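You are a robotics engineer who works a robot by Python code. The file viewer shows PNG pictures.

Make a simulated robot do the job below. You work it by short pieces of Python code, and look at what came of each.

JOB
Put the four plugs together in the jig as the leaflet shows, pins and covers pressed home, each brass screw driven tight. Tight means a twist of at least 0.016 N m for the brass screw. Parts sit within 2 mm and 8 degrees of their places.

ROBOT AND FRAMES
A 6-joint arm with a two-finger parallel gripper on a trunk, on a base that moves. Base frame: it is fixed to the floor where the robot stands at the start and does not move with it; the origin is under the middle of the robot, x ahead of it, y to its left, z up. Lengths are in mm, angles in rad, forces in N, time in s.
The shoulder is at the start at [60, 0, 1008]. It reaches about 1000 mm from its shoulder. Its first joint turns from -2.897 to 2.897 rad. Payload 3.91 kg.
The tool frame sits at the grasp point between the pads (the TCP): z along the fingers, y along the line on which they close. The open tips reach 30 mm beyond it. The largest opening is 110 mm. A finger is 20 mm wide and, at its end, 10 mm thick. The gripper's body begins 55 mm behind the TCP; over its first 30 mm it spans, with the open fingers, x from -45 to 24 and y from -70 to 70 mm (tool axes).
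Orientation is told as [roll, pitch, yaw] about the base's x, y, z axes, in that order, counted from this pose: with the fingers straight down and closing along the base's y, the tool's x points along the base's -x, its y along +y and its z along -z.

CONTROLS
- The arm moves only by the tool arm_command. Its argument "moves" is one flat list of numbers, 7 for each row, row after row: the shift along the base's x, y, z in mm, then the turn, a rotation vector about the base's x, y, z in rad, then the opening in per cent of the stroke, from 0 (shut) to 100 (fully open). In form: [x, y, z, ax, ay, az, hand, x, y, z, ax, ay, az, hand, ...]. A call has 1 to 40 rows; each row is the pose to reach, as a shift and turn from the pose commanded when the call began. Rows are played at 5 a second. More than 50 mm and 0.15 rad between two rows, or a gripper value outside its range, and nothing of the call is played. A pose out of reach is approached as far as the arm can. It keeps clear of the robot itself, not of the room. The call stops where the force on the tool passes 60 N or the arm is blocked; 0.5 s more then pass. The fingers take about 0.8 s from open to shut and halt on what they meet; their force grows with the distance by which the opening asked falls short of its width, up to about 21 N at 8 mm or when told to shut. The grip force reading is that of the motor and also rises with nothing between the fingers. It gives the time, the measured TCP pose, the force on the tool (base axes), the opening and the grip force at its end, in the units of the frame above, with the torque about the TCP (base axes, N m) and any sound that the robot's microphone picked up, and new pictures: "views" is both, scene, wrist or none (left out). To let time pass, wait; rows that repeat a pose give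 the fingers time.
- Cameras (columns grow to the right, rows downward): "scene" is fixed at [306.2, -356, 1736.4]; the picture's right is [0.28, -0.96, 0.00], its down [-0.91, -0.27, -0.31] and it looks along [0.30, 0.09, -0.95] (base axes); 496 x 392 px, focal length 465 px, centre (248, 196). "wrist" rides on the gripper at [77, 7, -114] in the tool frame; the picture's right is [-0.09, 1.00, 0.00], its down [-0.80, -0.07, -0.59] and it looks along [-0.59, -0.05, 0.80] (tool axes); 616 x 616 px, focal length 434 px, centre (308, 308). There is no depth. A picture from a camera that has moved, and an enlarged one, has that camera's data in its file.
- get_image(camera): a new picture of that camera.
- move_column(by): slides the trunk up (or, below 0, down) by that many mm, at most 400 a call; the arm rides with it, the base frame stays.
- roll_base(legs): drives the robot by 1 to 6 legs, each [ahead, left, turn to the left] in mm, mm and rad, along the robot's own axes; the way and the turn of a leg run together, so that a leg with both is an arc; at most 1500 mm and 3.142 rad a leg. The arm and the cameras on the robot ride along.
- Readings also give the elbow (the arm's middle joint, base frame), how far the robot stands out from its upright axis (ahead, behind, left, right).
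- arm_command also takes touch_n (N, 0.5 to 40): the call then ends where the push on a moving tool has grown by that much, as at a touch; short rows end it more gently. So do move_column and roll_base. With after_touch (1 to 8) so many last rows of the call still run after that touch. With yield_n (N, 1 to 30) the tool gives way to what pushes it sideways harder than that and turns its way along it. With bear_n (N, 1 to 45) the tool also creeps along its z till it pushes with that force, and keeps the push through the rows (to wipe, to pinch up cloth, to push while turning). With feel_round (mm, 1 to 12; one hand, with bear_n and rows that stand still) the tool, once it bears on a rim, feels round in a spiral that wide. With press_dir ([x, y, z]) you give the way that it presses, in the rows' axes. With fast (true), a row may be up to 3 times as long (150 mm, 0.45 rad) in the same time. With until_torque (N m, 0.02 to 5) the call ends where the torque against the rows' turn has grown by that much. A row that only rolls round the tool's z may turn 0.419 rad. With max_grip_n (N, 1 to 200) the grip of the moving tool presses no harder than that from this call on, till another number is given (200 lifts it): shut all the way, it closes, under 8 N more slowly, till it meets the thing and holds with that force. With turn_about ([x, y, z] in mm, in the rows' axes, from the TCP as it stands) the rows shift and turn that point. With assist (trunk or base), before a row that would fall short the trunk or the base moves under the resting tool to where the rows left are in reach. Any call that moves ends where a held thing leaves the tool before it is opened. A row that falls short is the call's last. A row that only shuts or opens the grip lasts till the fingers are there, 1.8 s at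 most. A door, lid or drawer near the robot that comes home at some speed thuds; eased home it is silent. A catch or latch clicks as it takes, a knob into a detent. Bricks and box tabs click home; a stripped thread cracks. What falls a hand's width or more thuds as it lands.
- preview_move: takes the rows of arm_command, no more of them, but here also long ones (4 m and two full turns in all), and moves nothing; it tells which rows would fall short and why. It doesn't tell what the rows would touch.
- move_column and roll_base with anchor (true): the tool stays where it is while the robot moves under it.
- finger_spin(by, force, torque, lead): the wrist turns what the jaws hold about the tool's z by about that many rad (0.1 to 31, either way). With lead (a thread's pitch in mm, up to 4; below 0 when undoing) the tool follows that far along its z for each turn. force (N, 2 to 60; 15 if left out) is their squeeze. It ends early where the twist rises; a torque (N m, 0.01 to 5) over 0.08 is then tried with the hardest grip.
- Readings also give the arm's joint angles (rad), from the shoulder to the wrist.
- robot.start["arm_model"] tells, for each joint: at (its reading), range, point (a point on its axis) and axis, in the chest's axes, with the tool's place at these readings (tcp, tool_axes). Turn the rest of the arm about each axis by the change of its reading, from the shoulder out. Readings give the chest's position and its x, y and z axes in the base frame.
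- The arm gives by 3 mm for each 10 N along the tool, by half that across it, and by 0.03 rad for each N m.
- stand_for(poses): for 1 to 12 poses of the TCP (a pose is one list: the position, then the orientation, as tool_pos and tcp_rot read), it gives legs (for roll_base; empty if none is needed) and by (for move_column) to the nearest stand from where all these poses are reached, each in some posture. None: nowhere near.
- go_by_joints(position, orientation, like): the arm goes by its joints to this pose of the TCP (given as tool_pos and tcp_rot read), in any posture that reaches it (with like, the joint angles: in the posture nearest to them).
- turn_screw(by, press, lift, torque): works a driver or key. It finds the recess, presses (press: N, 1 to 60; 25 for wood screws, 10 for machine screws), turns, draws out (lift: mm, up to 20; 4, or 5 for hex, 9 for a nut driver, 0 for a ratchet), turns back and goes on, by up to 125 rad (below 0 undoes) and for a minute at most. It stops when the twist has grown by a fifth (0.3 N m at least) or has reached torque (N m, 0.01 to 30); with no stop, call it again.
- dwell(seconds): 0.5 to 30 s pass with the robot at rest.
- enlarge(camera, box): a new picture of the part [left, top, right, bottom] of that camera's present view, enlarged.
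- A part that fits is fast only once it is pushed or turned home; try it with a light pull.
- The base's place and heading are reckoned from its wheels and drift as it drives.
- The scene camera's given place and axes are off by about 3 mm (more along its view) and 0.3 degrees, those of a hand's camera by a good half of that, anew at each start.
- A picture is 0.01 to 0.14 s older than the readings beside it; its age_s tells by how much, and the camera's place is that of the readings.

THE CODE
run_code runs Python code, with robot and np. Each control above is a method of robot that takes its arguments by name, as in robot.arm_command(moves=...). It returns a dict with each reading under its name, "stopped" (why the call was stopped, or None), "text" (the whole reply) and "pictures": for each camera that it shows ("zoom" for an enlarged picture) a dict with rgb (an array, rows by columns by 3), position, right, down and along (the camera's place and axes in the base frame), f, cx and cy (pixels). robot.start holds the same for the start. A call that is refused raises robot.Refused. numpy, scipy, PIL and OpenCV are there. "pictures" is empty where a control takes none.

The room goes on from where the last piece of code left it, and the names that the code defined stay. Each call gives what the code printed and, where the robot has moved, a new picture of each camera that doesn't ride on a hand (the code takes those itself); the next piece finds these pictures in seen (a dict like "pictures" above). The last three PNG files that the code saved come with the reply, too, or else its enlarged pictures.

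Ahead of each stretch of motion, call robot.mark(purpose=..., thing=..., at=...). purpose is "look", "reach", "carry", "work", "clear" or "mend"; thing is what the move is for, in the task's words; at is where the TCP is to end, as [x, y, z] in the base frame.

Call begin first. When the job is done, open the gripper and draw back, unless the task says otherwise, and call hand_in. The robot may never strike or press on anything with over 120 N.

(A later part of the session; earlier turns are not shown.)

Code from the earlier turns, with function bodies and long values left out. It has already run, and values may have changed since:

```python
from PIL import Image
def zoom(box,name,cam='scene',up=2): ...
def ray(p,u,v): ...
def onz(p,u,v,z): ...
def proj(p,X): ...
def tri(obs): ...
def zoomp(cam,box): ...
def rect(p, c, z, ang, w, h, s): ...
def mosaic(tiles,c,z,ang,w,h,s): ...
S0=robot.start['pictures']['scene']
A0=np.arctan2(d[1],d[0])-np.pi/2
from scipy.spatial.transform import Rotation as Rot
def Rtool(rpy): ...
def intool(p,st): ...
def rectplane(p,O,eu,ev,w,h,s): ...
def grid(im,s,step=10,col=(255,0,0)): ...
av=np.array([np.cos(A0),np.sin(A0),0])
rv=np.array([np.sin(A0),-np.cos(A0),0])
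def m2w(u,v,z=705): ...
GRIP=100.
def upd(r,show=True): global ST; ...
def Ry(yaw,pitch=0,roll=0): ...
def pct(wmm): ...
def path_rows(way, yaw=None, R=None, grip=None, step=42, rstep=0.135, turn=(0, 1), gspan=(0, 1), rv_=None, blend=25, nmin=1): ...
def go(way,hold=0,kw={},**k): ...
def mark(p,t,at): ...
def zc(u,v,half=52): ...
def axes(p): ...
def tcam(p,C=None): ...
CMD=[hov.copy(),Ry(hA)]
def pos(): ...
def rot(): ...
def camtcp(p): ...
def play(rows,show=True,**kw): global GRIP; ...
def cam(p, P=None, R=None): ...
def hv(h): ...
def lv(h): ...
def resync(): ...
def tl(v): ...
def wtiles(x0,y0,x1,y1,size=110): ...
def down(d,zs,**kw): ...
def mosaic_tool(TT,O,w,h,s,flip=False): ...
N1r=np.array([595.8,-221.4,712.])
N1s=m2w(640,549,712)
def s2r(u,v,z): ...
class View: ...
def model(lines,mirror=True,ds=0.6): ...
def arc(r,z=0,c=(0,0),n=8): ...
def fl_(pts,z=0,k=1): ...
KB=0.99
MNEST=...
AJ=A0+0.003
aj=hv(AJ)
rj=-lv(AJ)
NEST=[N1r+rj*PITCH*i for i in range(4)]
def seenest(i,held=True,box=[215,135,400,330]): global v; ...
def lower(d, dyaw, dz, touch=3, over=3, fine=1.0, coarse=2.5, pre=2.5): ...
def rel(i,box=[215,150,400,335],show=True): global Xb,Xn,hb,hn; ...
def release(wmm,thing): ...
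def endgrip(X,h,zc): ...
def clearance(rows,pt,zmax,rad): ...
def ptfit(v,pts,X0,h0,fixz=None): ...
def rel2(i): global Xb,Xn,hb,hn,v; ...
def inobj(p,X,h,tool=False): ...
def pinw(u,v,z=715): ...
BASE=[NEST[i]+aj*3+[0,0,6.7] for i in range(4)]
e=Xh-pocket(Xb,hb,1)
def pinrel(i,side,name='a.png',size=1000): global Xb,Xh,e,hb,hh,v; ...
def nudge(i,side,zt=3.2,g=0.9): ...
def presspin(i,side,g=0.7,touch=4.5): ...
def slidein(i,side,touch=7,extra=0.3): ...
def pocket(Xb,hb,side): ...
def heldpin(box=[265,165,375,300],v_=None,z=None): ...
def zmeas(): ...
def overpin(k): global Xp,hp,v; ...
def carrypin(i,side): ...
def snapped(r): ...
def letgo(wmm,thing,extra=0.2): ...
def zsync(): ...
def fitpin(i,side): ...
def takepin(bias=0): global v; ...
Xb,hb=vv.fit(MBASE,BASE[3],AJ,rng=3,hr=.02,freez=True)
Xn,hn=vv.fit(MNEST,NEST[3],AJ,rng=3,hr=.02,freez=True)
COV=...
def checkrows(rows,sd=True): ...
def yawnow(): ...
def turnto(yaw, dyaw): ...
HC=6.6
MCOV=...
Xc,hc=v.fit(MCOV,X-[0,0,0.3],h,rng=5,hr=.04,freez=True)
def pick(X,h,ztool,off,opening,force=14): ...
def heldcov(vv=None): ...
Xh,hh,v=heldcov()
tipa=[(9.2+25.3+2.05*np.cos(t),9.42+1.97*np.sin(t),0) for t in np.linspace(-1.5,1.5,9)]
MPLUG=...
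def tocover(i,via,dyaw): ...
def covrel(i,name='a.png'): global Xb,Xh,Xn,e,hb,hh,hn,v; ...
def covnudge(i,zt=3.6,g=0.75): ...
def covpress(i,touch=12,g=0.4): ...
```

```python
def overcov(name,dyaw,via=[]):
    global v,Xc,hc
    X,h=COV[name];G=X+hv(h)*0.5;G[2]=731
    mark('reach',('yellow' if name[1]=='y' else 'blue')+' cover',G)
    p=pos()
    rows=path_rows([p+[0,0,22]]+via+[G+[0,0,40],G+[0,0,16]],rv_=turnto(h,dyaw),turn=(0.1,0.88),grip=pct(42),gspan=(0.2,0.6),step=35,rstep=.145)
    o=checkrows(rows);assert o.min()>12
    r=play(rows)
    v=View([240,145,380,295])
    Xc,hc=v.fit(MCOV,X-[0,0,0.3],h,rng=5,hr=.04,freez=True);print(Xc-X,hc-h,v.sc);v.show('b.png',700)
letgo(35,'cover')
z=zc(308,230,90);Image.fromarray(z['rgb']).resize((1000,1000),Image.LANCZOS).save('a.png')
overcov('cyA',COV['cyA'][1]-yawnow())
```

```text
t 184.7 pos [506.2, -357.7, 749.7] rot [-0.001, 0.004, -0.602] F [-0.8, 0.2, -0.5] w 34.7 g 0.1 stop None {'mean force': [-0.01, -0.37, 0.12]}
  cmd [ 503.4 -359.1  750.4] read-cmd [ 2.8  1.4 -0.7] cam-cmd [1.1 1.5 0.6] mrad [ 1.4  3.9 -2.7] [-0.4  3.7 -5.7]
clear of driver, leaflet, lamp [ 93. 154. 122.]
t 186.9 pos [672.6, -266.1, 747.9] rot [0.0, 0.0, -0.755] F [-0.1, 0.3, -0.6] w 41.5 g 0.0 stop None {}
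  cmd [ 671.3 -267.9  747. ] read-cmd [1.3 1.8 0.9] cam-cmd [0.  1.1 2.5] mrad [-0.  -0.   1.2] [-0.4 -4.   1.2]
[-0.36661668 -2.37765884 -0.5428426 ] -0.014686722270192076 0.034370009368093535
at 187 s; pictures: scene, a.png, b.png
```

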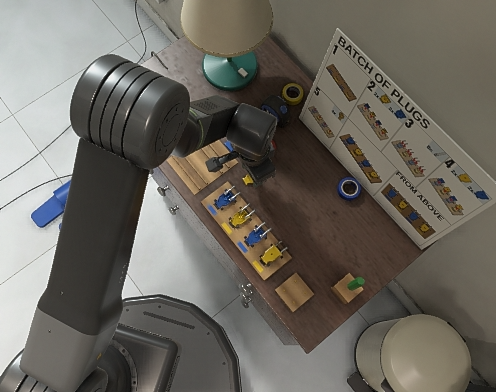

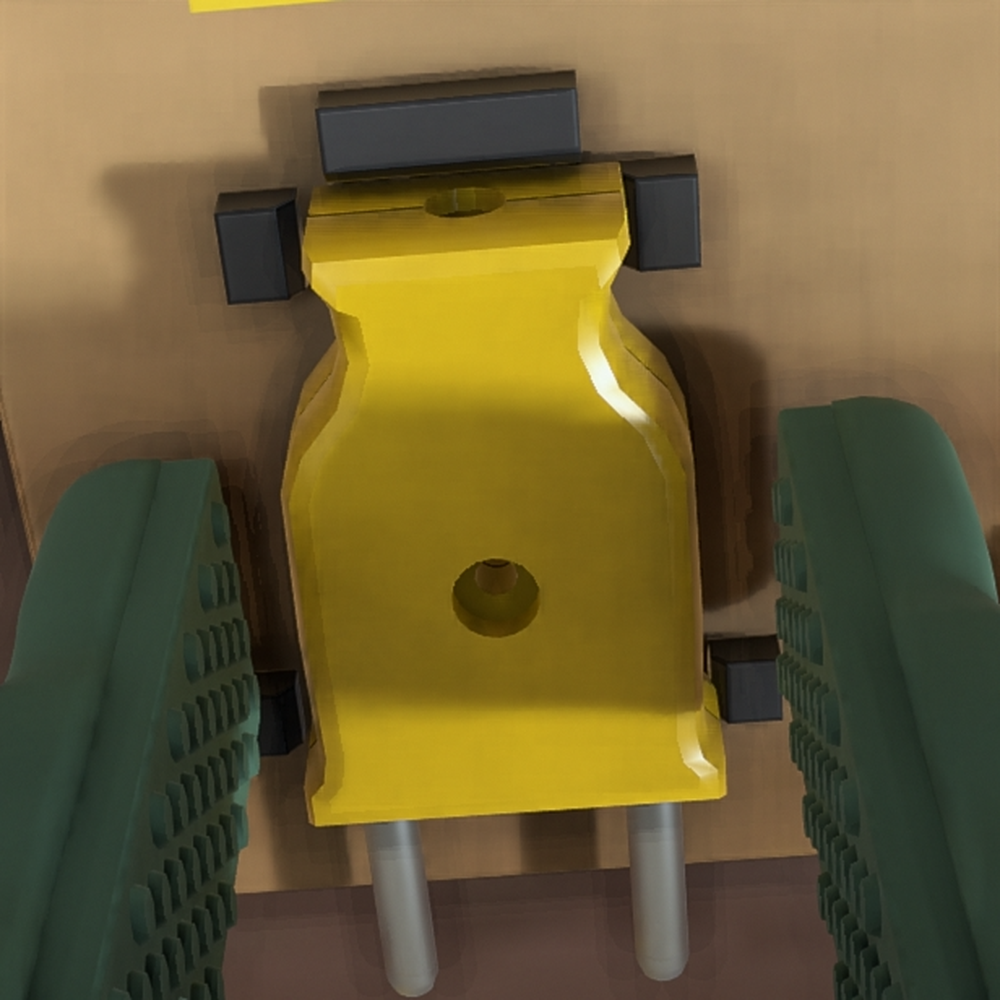

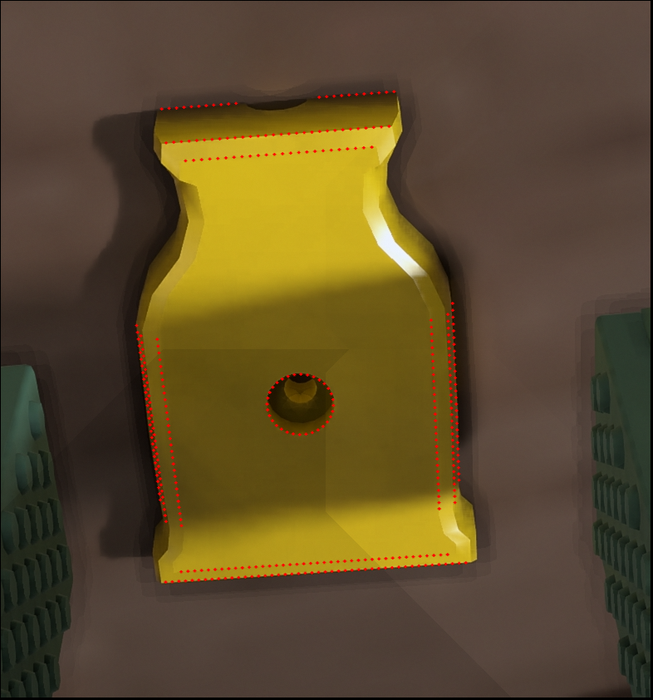

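```python
sh=np.array([1.0,0.9,0.]);CMD[0]+=sh;Xc=Xc+sh
MPLUG=model([fl_([(-21.7,9.65),(-23.45,9.65),(-23.45,3)],0,KB),[(27,11.39,0),(33,11.39,0)],[(27,7.45,0),(33,7.45,0)],[(q[0]+.15,q[1],0) for q in tipa]],ds=.4)
r=pick(Xc,hc,24.3,0.5,38,force=200)
Xh,hh,v=heldcov();print('held',(Xh-pos())@hv(hc),(Xh-pos())@lv(hc),(Xh-pos())[2],hh-yawnow(),v.sc)
r=tocover(1,[],AJ-hc)
covrel(1)
if np.linalg.norm(e[:2])>0.45 or abs(hb-hh)>0.015: covnudge(1)
```

```text
t 188.2 pos [671.3, -269.0, 732.2] rot [0.001, 0.005, -0.77] F [-0.3, 1.0, 2.5] w 26.5 g 20.7 stop None {'mean force': [-0.32, 0.21, 0.93]}
  cmd [ 671.9 -269.4  730.8] read-cmd [-0.6  0.4  1.4] cam-cmd [-0.1  0.4  2. ] mrad [4.2 2.9 0.9] [3.9 1.8 1.8]
held -1.2139507352375942 0.05544707328290155 -23.54674431960177 -0.006129805582969938 0.035758142953594994
clear of driver, leaflet, lamp [193. 154. 123.]
t 189.7 pos [569.2, -267.5, 753.9] rot [-0.002, 0.002, -0.603] F [-0.2, -0.5, -0.5] w 26.4 g 21.1 stop None {}
  cmd [ 567.7 -269.1  754.6] read-cmd [ 1.5  1.6 -0.7] cam-cmd [-0.   0.1  0.5] mrad [-0.5  2.8 -1. ] [ 0.3  1.2 -0.4]
nest [-0.2  -1.32  1.24] base-nest [-0.19 -0.76] -0.0004 held z -23.65 | cover-base a,r,z [-0.34 -0.52  4.42] 0.0002
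t 190.2 pos [567.0, -268.9, 753.7] rot [0.0, 0.002, -0.603] F [-0.3, 1.2, -0.4] w 26.4 g 21.4 stop None {}
  cmd [ 567.7 -269.5  753.8] read-cmd [-0.7  0.6 -0.1] cam-cmd [-0.9  0.   0.2] mrad [ 1.1  1.6 -0.8] [-1.9  2.3  0.1]
nest [ 0.79 -1.34  0.77] base-nest [-0.37 -0.69] -0.0048 held z -23.63 | cover-base a,r,z [-0.73  0.34  4.08] 0.0021
at 190 s; pictures: scene, a.png
```

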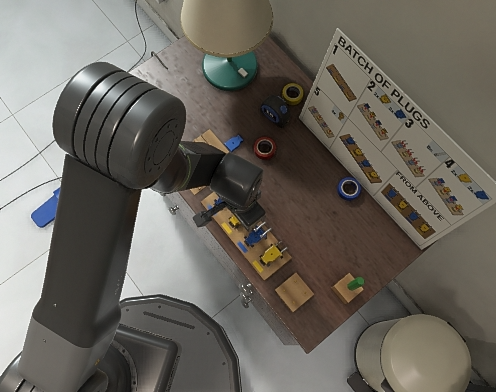

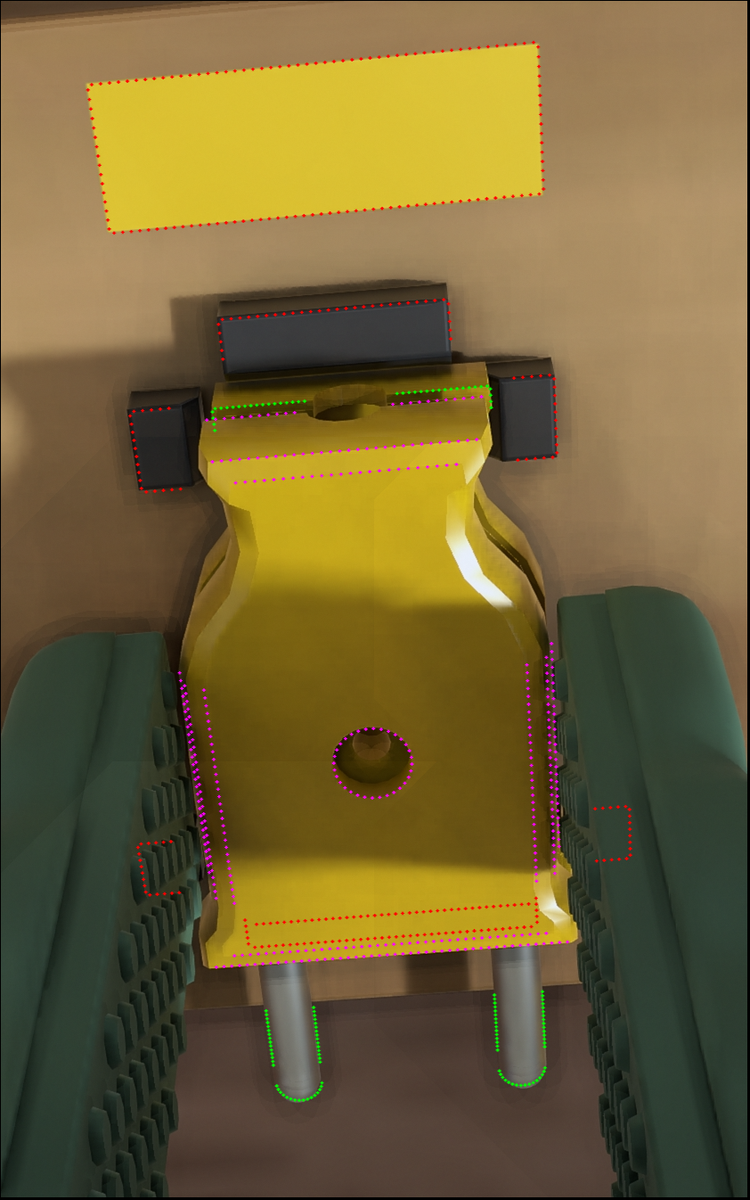

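```python
r=covpress(1,g=0.7)
```

```text
t 192.8 pos [567.1, -269.6, 750.0] rot [0.0, 0.004, -0.603] F [-0.4, 0.7, 1.4] w 26.4 g 21.1 stop stopped in row 10: the force on the tool changed by as much as was asked; the commanded pose now lies on the row's line, as far along as the tool got {'heard': 'snap'}
  cmd [ 568.3 -269.6  743.4] read-cmd [-1.2  0.   6.6] cam-cmd [-0.5  0.6  8.1] mrad [ 2.3  3.3 -0.8] [-1.   2.2  1.1]
[0.02, 0.04, -0.02]
nest [ 0.55 -0.36  1.03] base-nest [-0.96  0.03] 0.0045 held z -24.04 | cover-base a,r,z [ 1.4   0.1  -0.63] -0.0042
at 193 s; pictures: scene, a.png
```

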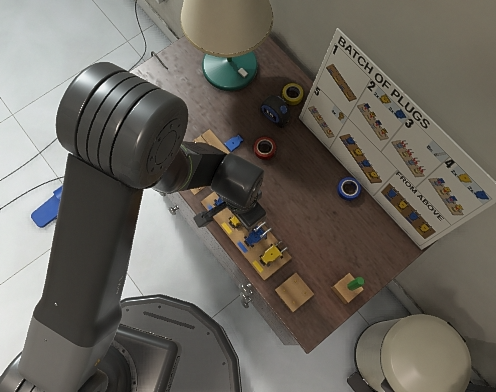

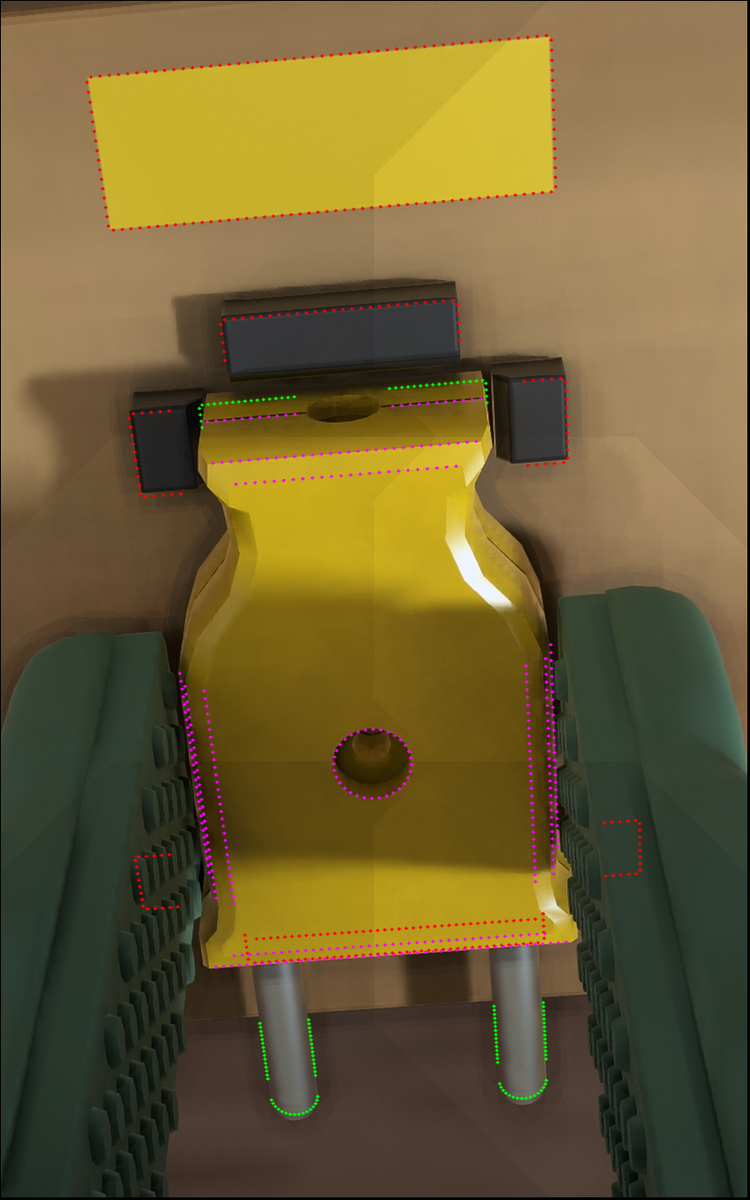

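```python
letgo(35,'cover')
z=zc(308,230,90);Image.fromarray(z['rgb']).resize((800,800),Image.LANCZOS).save('a.png')
overcov('cbB',np.pi)
```

```text
t 193.8 pos [568.0, -269.4, 751.3] rot [-0.002, 0.004, -0.603] F [0.1, 0.6, 0.7] w 34.5 g 0.1 stop None {'mean force': [-0.08, -0.23, -0.22]}
  cmd [ 568.3 -269.6  750.6] read-cmd [-0.3  0.2  0.7] cam-cmd [-1.5 -0.4  0.8] mrad [ 0.6  4.4 -0.8] [-1.8  4.4  0. ]
clear of driver, leaflet, lamp [193.  92.  36.]
t 201.2 pos [739.2, -199.0, 746.3] rot [0.004, -0.004, 2.528] F [0.5, -0.8, 0.4] w 41.7 g 0.1 stop None {}
  cmd [ 739.8 -198.4  747. ] read-cmd [-0.6 -0.6 -0.7] cam-cmd [-0.4  0.6 -0.3] mrad [-1.   5.6 -2.4] [ 0.9  3.8 -1.8]
[ 2.22594612 -0.81362979  0.8867109 ] 0.012304018434029285 0.03755064691203146
at 201 s; pictures: scene, a.png, b.png
```

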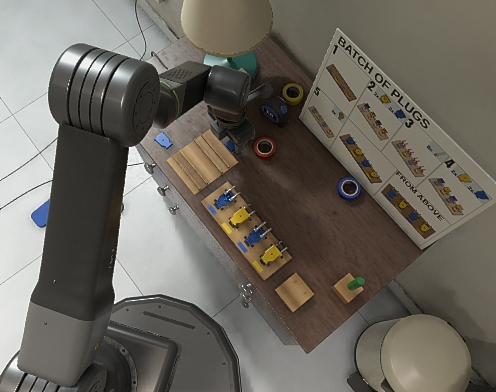

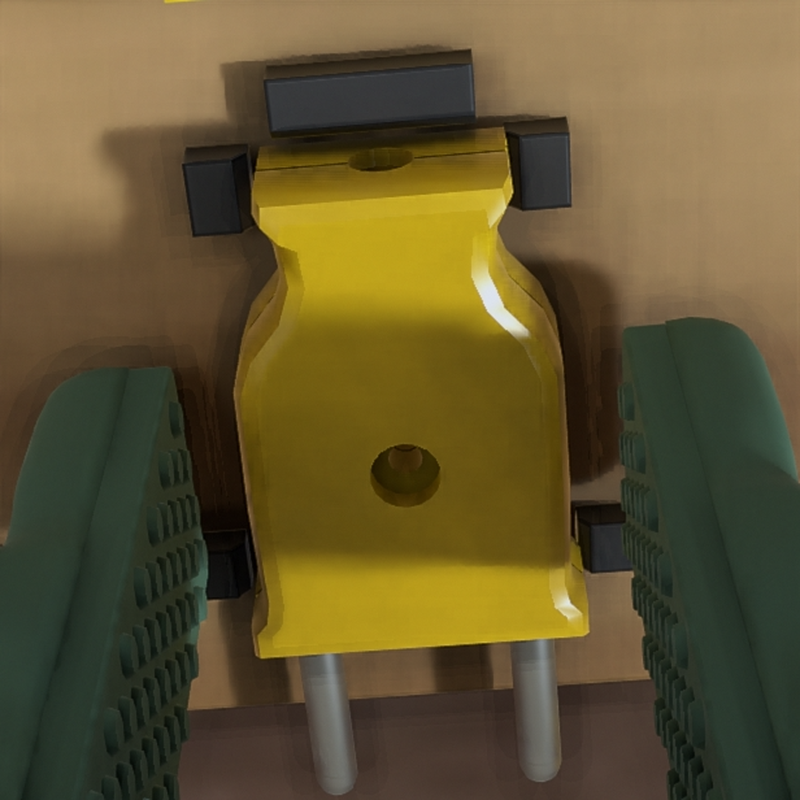

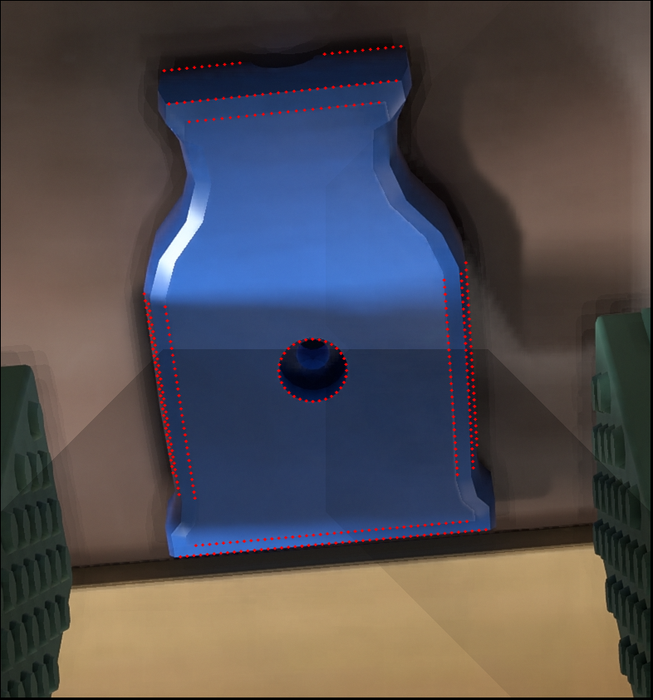

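```python
r=pick(Xc,hc,24.3,0.5,38,force=200)
Xh,hh,v=heldcov();print('held',(Xh-pos())@hv(hc),(Xh-pos())@lv(hc),(Xh-pos())[2],hh-yawnow(),v.sc)
r=tocover(0,[],AJ-hc)
covrel(0)
if np.linalg.norm(e[:2])>0.8 or abs(hb-hh)>0.015: covnudge(0,g=.65)
```

```text
t 202.7 pos [741.6, -199.8, 732.1] rot [0.001, -0.002, 2.544] F [0.4, -0.4, 0.6] w 26.5 g 20.6 stop None {'mean force': [0.03, 0.08, 0.16]}
  cmd [ 742.1 -199.3  732.2] read-cmd [-0.5 -0.5 -0.1] cam-cmd [-0.4 -0.3  0.7] mrad [0.3 2.2 1.3] [ 1.9  2.7 -1. ]
held -0.48967905277396007 0.29112339513961594 -20.54684501569193 0.0013049459927323426 0.030933327239600385
clear of driver, leaflet, lamp [247.  87.  32.]
t 209.6 pos [598.2, -223.2, 751.9] rot [-0.004, 0.002, -0.606] F [-0.4, -0.9, 0.7] w 26.5 g 20.8 stop None {}
  cmd [ 598.5 -223.6  751.6] read-cmd [-0.3  0.4  0.3] cam-cmd [-1.8  0.3  1.6] mrad [-2.1  3.9  3.5] [-1.7  3.7  4. ]
nest [ 1.1  -0.6  -0.43] base-nest [0.19 0.32] 0.0053 held z -24.25 | cover-base a,r,z [-0.07  0.09  2.48] -0.0012
at 210 s; pictures: scene, a.png
```

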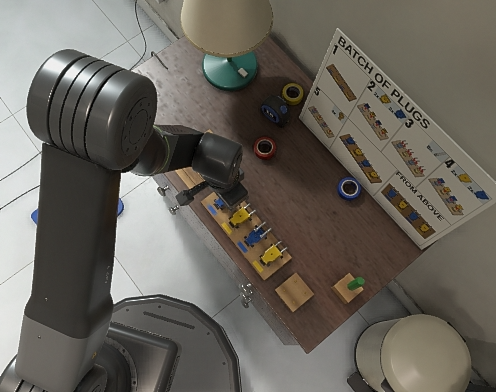

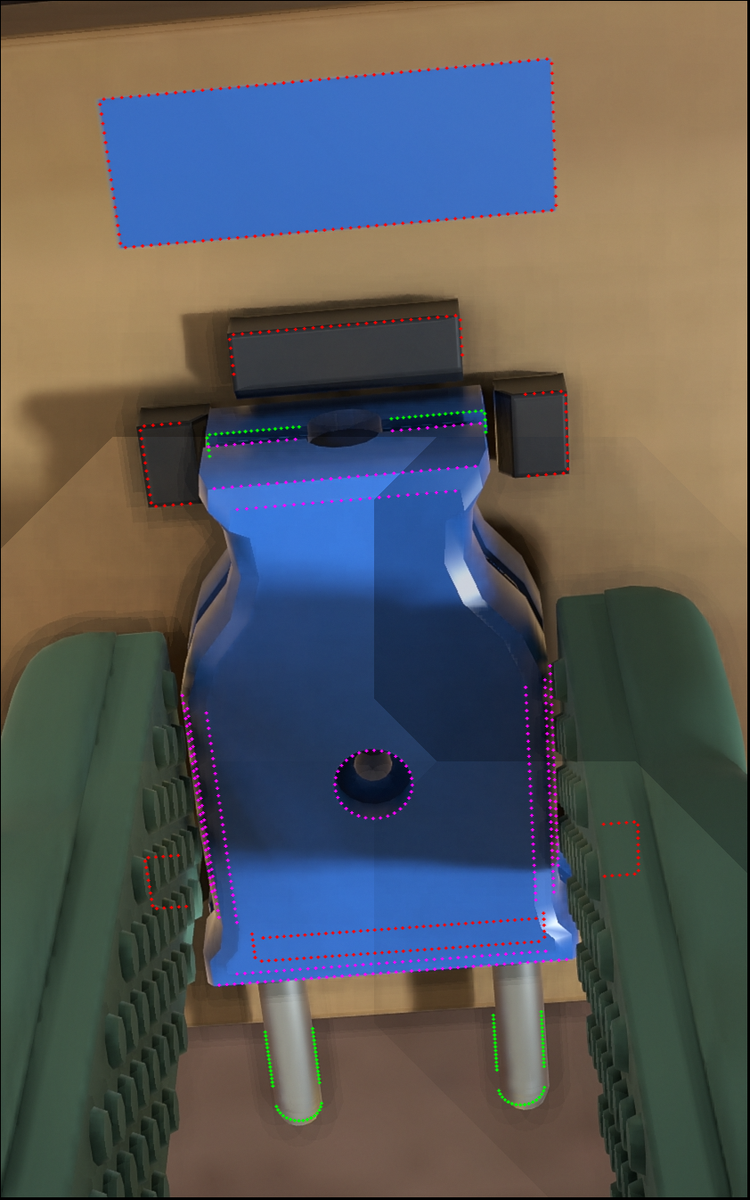

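```python
def heldcov(vv=None):
    vv=View([250,170,370,310]) if vv is None else vv
    y=yawnow();X0=pos()-hv(y)*0.5-[0,0,24.0]
    X,h=vv.fit(MCOV,X0,y,rng=2.4,hr=.02,freez=True,zr=1.5)
    if abs(X[2]-X0[2])>1.2: X,h=vv.fit(MCOV,X0,y,rng=2.4,hr=.02)
    return X,h,vv
r=covpress(0,g=0.0)
```

```text
t 211.8 pos [598.2, -223.1, 750.5] rot [-0.003, 0.003, -0.603] F [-1.2, 1.7, 2.0] w 26.5 g 21.2 stop stopped in row 8: the force on the tool changed by as much as was asked; the commanded pose now lies on the row's line, as far along as the tool got {'heard': 'snap'}
  cmd [ 598.5 -223.6  742.8] read-cmd [-0.3  0.5  7.7] cam-cmd [-1.6 -1.3  7.6] mrad [-0.8  4.2  6.5] [-1.   2.   6.3]
[0.04, 0.01, 0.01]
nest [ 0.98 -0.17  0.58] base-nest [-1.08  0.52] 0.0038 held z -24.26 | cover-base a,r,z [ 1.54  0.18 -0.88] -0.0024
at 212 s; pictures: scene, a.png
```

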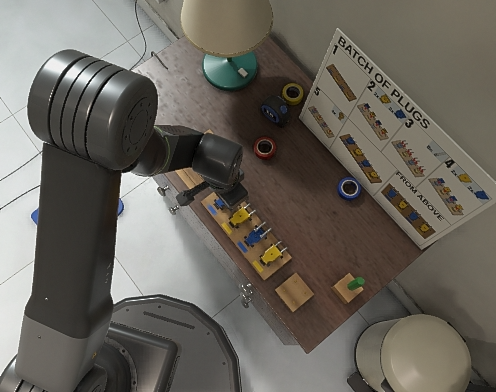

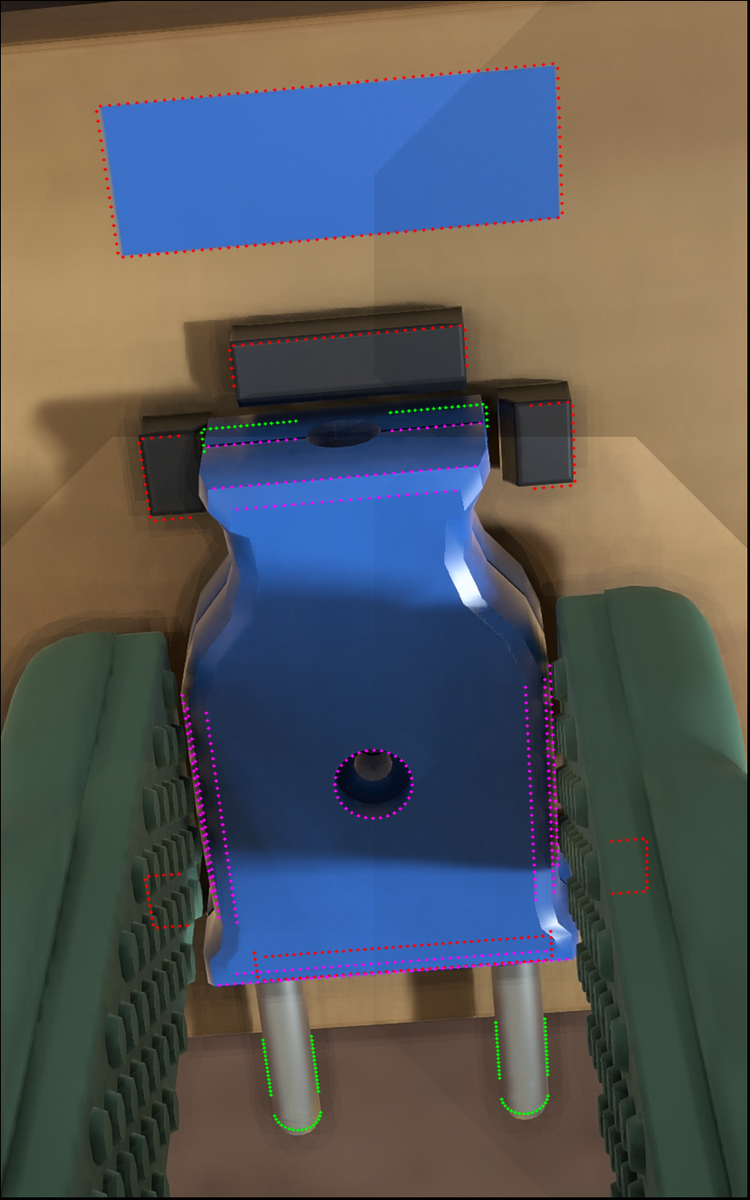

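```python
letgo(35,'cover')
z=zc(308,230,90);Image.fromarray(z['rgb']).resize((800,800),Image.LANCZOS).save('c.png')
overcov('cbA',COV['cbA'][1]-yawnow())
assert v.sc>0.028 and abs(Xc[2]-706.7)<2.5
r=pick(Xc,hc,24.3,0.5,38,force=200)
Xh,hh,v=heldcov();print('held',(Xh-pos())@hv(hc),(Xh-pos())@lv(hc),(Xh-pos())[2],hh-yawnow(),v.sc)
r=tocover(2,[],AJ-hc)
covrel(2)
if np.linalg.norm(e[:2])>0.8 or abs(hb-hh)>0.015: covnudge(2,g=.65)
```

```text
t 212.8 pos [597.8, -224.1, 752.1] rot [0.005, -0.002, -0.616] F [-0.2, 0.2, -0.2] w 34.4 g 0.1 stop None {'mean force': [-0.52, 0.01, -0.19]}
  cmd [ 598.5 -223.6  750.3] read-cmd [-0.7 -0.5  1.8] cam-cmd [-1.4 -1.7  2.2] mrad [ 2.9 -4.5 -6.5] [ 1.1 -3.5 -5.8]
clear of driver, leaflet, lamp [247. 232.  81.]
t 216.8 pos [700.4, -34.5, 745.7] rot [0.004, 0.004, 1.073] F [-0.1, 0.2, 0.0] w 41.5 g 0.0 stop None {}
  cmd [701.2 -33.5 747. ] read-cmd [-0.8 -1.  -1.3] cam-cmd [-1.9 -1.4 -0.5] mrad [-1.6  5.4 -1.6] [-1.8  2.1 -0.4]
[ 2.87528248 -0.52336871  1.9344152 ] 0.005439402316586905 0.041944580110730295
t 218.1 pos [703.5, -33.3, 733.9] rot [0.002, 0.002, 1.082] F [-0.3, 0.1, 0.6] w 26.6 g 20.7 stop None {'mean force': [0.05, 0.02, -0.19]}
  cmd [704.1 -34.  733.2] read-cmd [-0.6  0.7  0.7] cam-cmd [0.  0.5 0.1] mrad [-0.8  2.7  1.9] [-1.2 -0.2 -0.9]
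held -1.0646390332257027 -2.7935285132107865e-05 -25.018248515980645 -0.004911358131505672 0.040447017013486325
clear of driver, leaflet, lamp [140. 230.  79.]
t 222.2 pos [535.2, -315.1, 755.1] rot [-0.004, 0.0, -0.602] F [0.1, -1.2, 0.4] w 26.5 g 20.4 stop None {}
  cmd [ 536.2 -314.2  756.1] read-cmd [-1.  -0.9 -1. ] cam-cmd [-1.9 -1.1 -0.2] mrad [-3.3  2.3  1.3] [-5.9  0.5 -2.1]
nest [1.26 1.05 0.59] base-nest [-0.1  -0.24] 0.0253 held z -25.11 | cover-base a,r,z [-0.33  1.75  5.07] -0.0246
t 222.7 pos [536.2, -314.7, 755.4] rot [-0.005, 0.001, -0.586] F [-0.4, -0.6, -0.4] w 26.5 g 21.3 stop None {}
  cmd [ 537.  -313.3  754.6] read-cmd [-0.8 -1.4  0.8] cam-cmd [-1.8 -1.7  0.6] mrad [-3.6  3.6 -2.4] [-5.6  3.6 -1.5]
nest [1.32 1.22 0.25] base-nest [0.15 0.55] 0.0114 held z -25.12 | cover-base a,r,z [-0.31  0.02  3.93] 0.0043
at 223 s; pictures: scene, c.png, b.png, a.png
```

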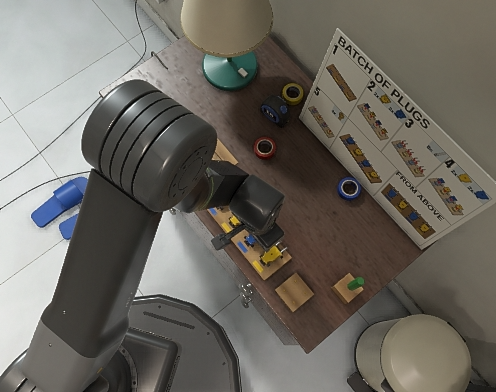

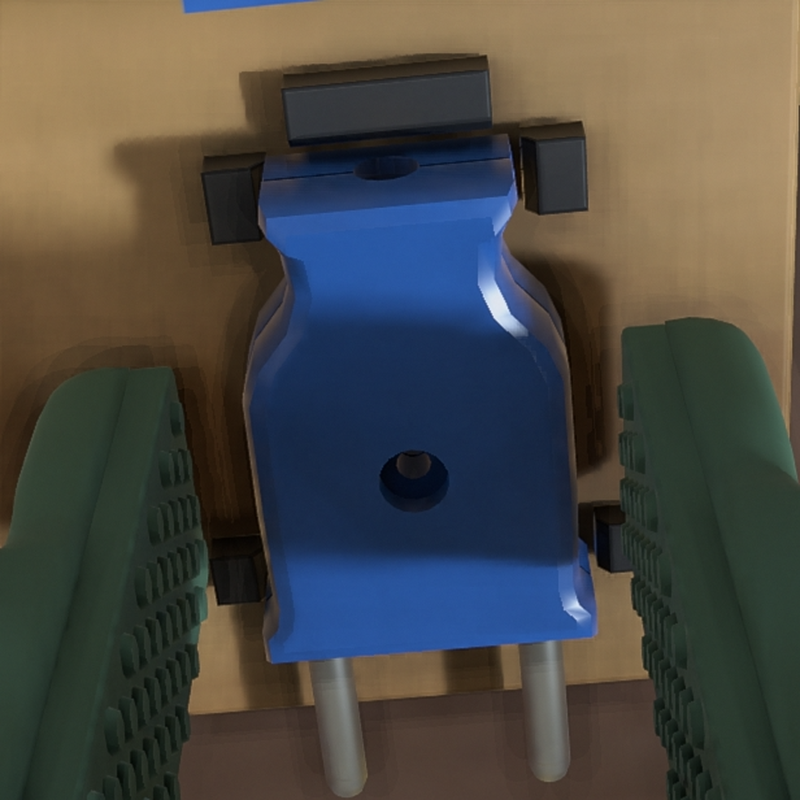

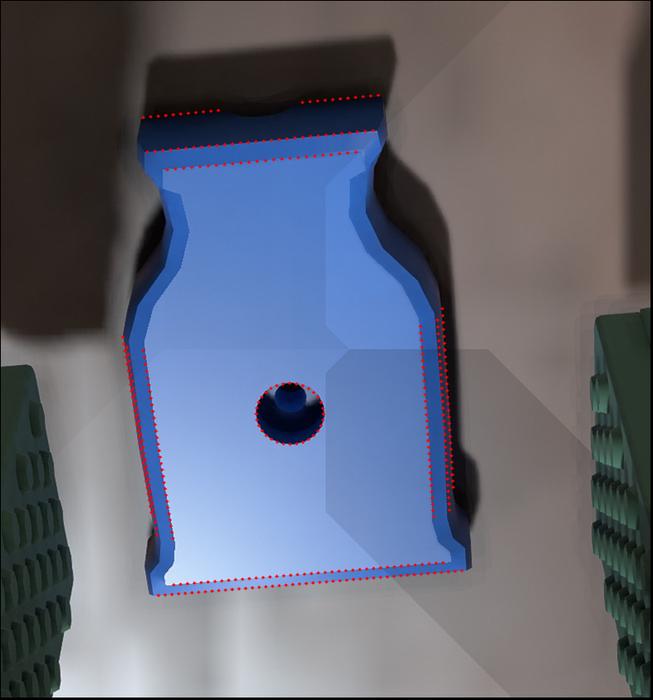

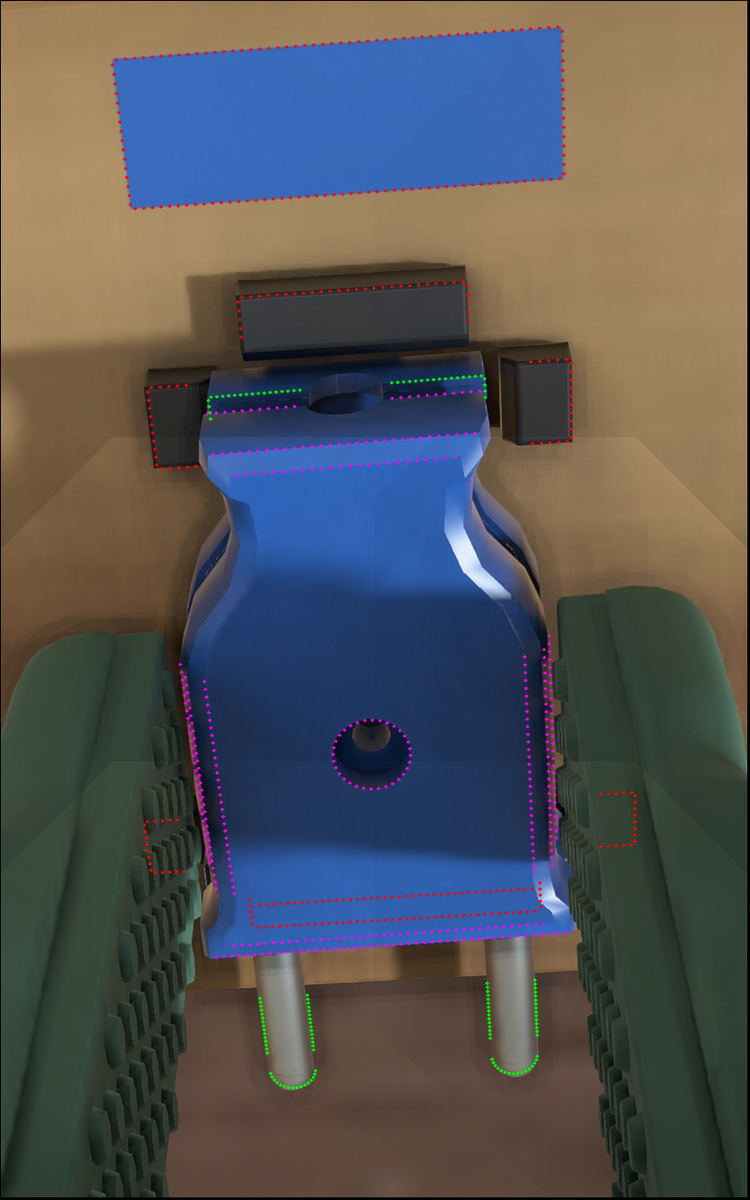

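```python
r=covpress(2,g=0.4)
sz=zoomp('scene',[272,270,318,314]);Image.fromarray(sz['rgb']).resize((992,784),Image.LANCZOS).save('b.png')
Image.fromarray(grid(rect(sz,m2w(1163,569,712),712,A0,80,80,12)[0],12,5)).save('c.png')
```

```text
t 225.1 pos [537.0, -313.9, 750.6] rot [0.001, -0.003, -0.587] F [-0.4, 0.5, 2.0] w 26.5 g 20.4 stop stopped in row 9: the force on the tool changed by as much as was asked; the commanded pose now lies on the row's line, as far along as the tool got {'heard': 'snap'}
  cmd [ 537.1 -313.4  744.3] read-cmd [-0.1 -0.5  6.3] cam-cmd [-1.4 -1.2  7.4] mrad [-0.8 -3.1 -3.4] [-0.7 -4.2 -1.8]
[0.04, 0.04, 0.03]
nest [ 0.69  0.87 -0.03] base-nest [-1.03 -0.18] -0.0002 held z -24.0 | cover-base a,r,z [0.98 0.05 0.72] 0.0157
at 225 s; pictures: scene, a.png, b.png, c.png
```

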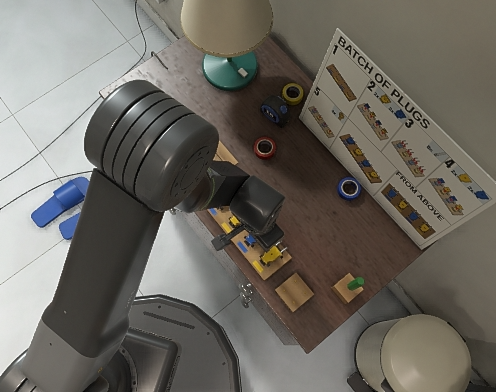

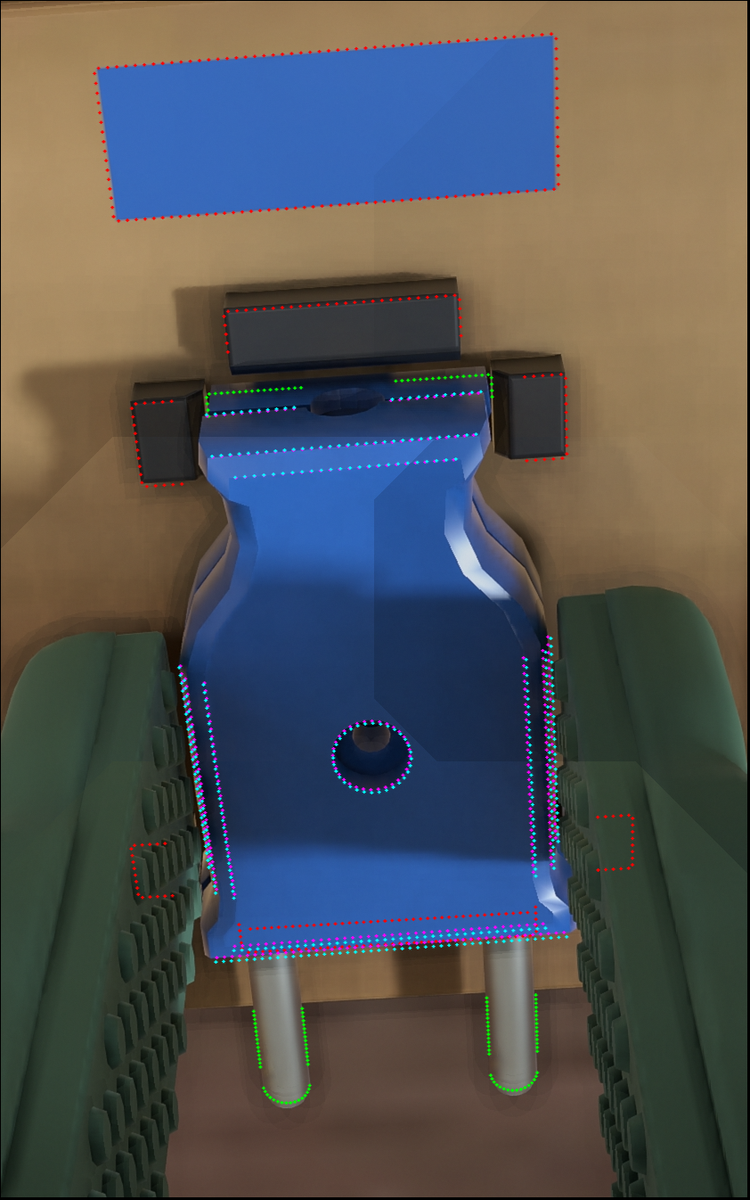

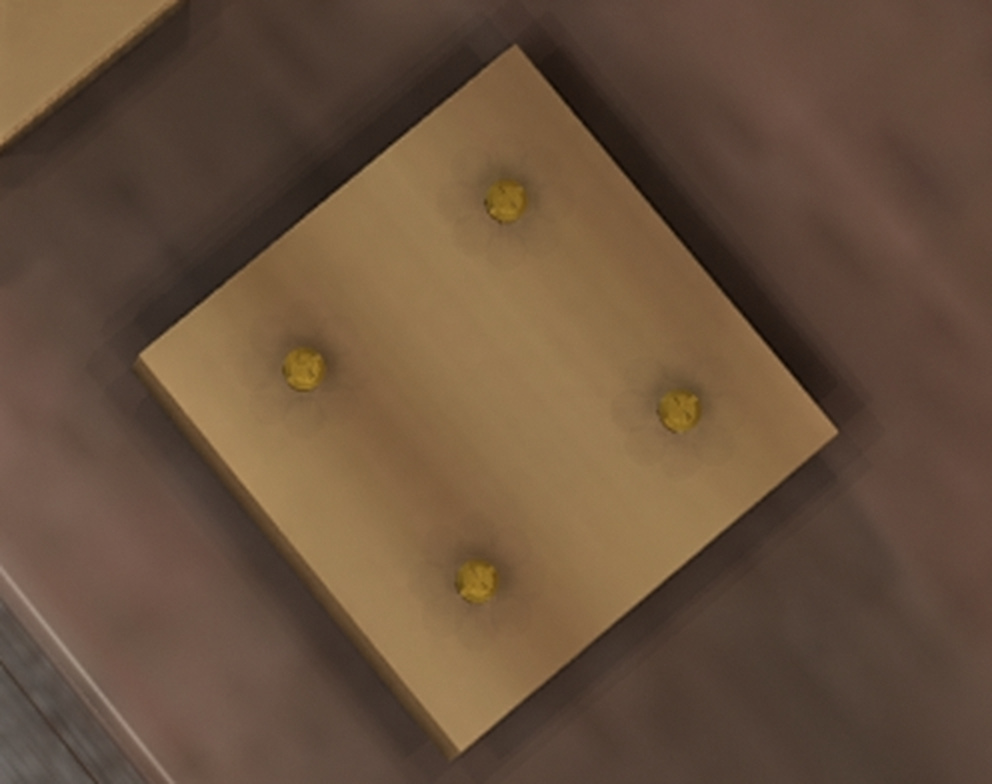

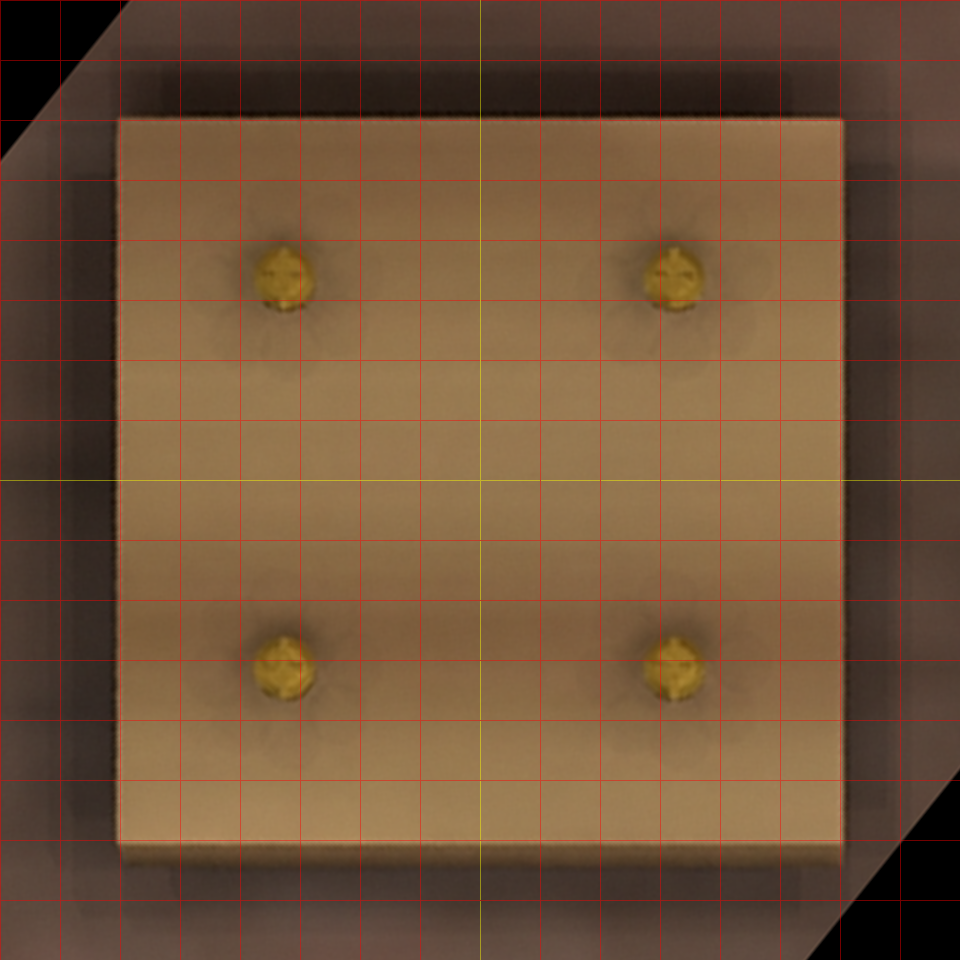

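```python
letgo(35,'cover')
z=zc(308,230,90);Image.fromarray(z['rgb']).resize((800,800),Image.LANCZOS).save('c.png')
Cs=m2w(1163,569,712)
def scw(u,v,z=720):
    X=Cs+rv*(u-480)/12+av*(480-v)/12;X=o_+(X-o_)*(z-o_[2])/(712-o_[2]);Y=N1r+0.988*(X-N1s);Y[2]=z;return Y
o_=S0['position']
SCR=[scw(*q) for q in [(284.5,278),(284.5,668),(674.5,668),(674.5,278)]];print(np.round(SCR,1))
G=SCR[0].copy();G[2]=720+30+10
mark('reach','brass screw',G-[0,0,13])
p=pos()
rows=path_rows([p+[0,0,22],G+[0,0,14],G],yaw=AJ,grip=pct(14),gspan=(0.3,0.7),step=35)
checkrows(rows);r=play(rows)
Image.fromarray(r['pictures']['wrist']['rgb']).save('w.png')
z=zc(305,222,52);Image.fromarray(z['rgb']).resize((1232,1232),Image.LANCZOS).save('a.png')
```

```text
t 226.1 pos [536.0, -314.5, 751.9] rot [0.001, -0.001, -0.587] F [0.0, -0.2, 0.0] w 34.5 g 0.0 stop None {'mean force': [-0.19, -0.02, -0.02]}
  cmd [ 537.1 -313.4  751. ] read-cmd [-1.1 -1.1  0.9] cam-cmd [-0.7 -2.5  1.7] mrad [ 0.3 -1.4 -3.4] [-1.4 -2.1 -2.8]
[[ 462.1 -421.8  720. ]
 [ 436.1 -403.5  720. ]
 [ 417.8 -429.6  720. ]
 [ 443.9 -447.9  720. ]]
clear of driver, leaflet, lamp [ 41. 241. 268.]
t 228.8 pos [461.8, -422.5, 761.0] rot [0.0, 0.001, -0.61] F [-0.2, -0.4, 0.2] w 13.8 g 0.0 stop None {}
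  cmd [ 462.1 -421.8  760. ] read-cmd [-0.3 -0.7  1. ] cam-cmd [ 1.1 -1.8  1.8] mrad [ 0.6  0.8 -1.8] [-2.4  0.7  1.3]
at 229 s; pictures: scene, c.png, w.png, a.png
```

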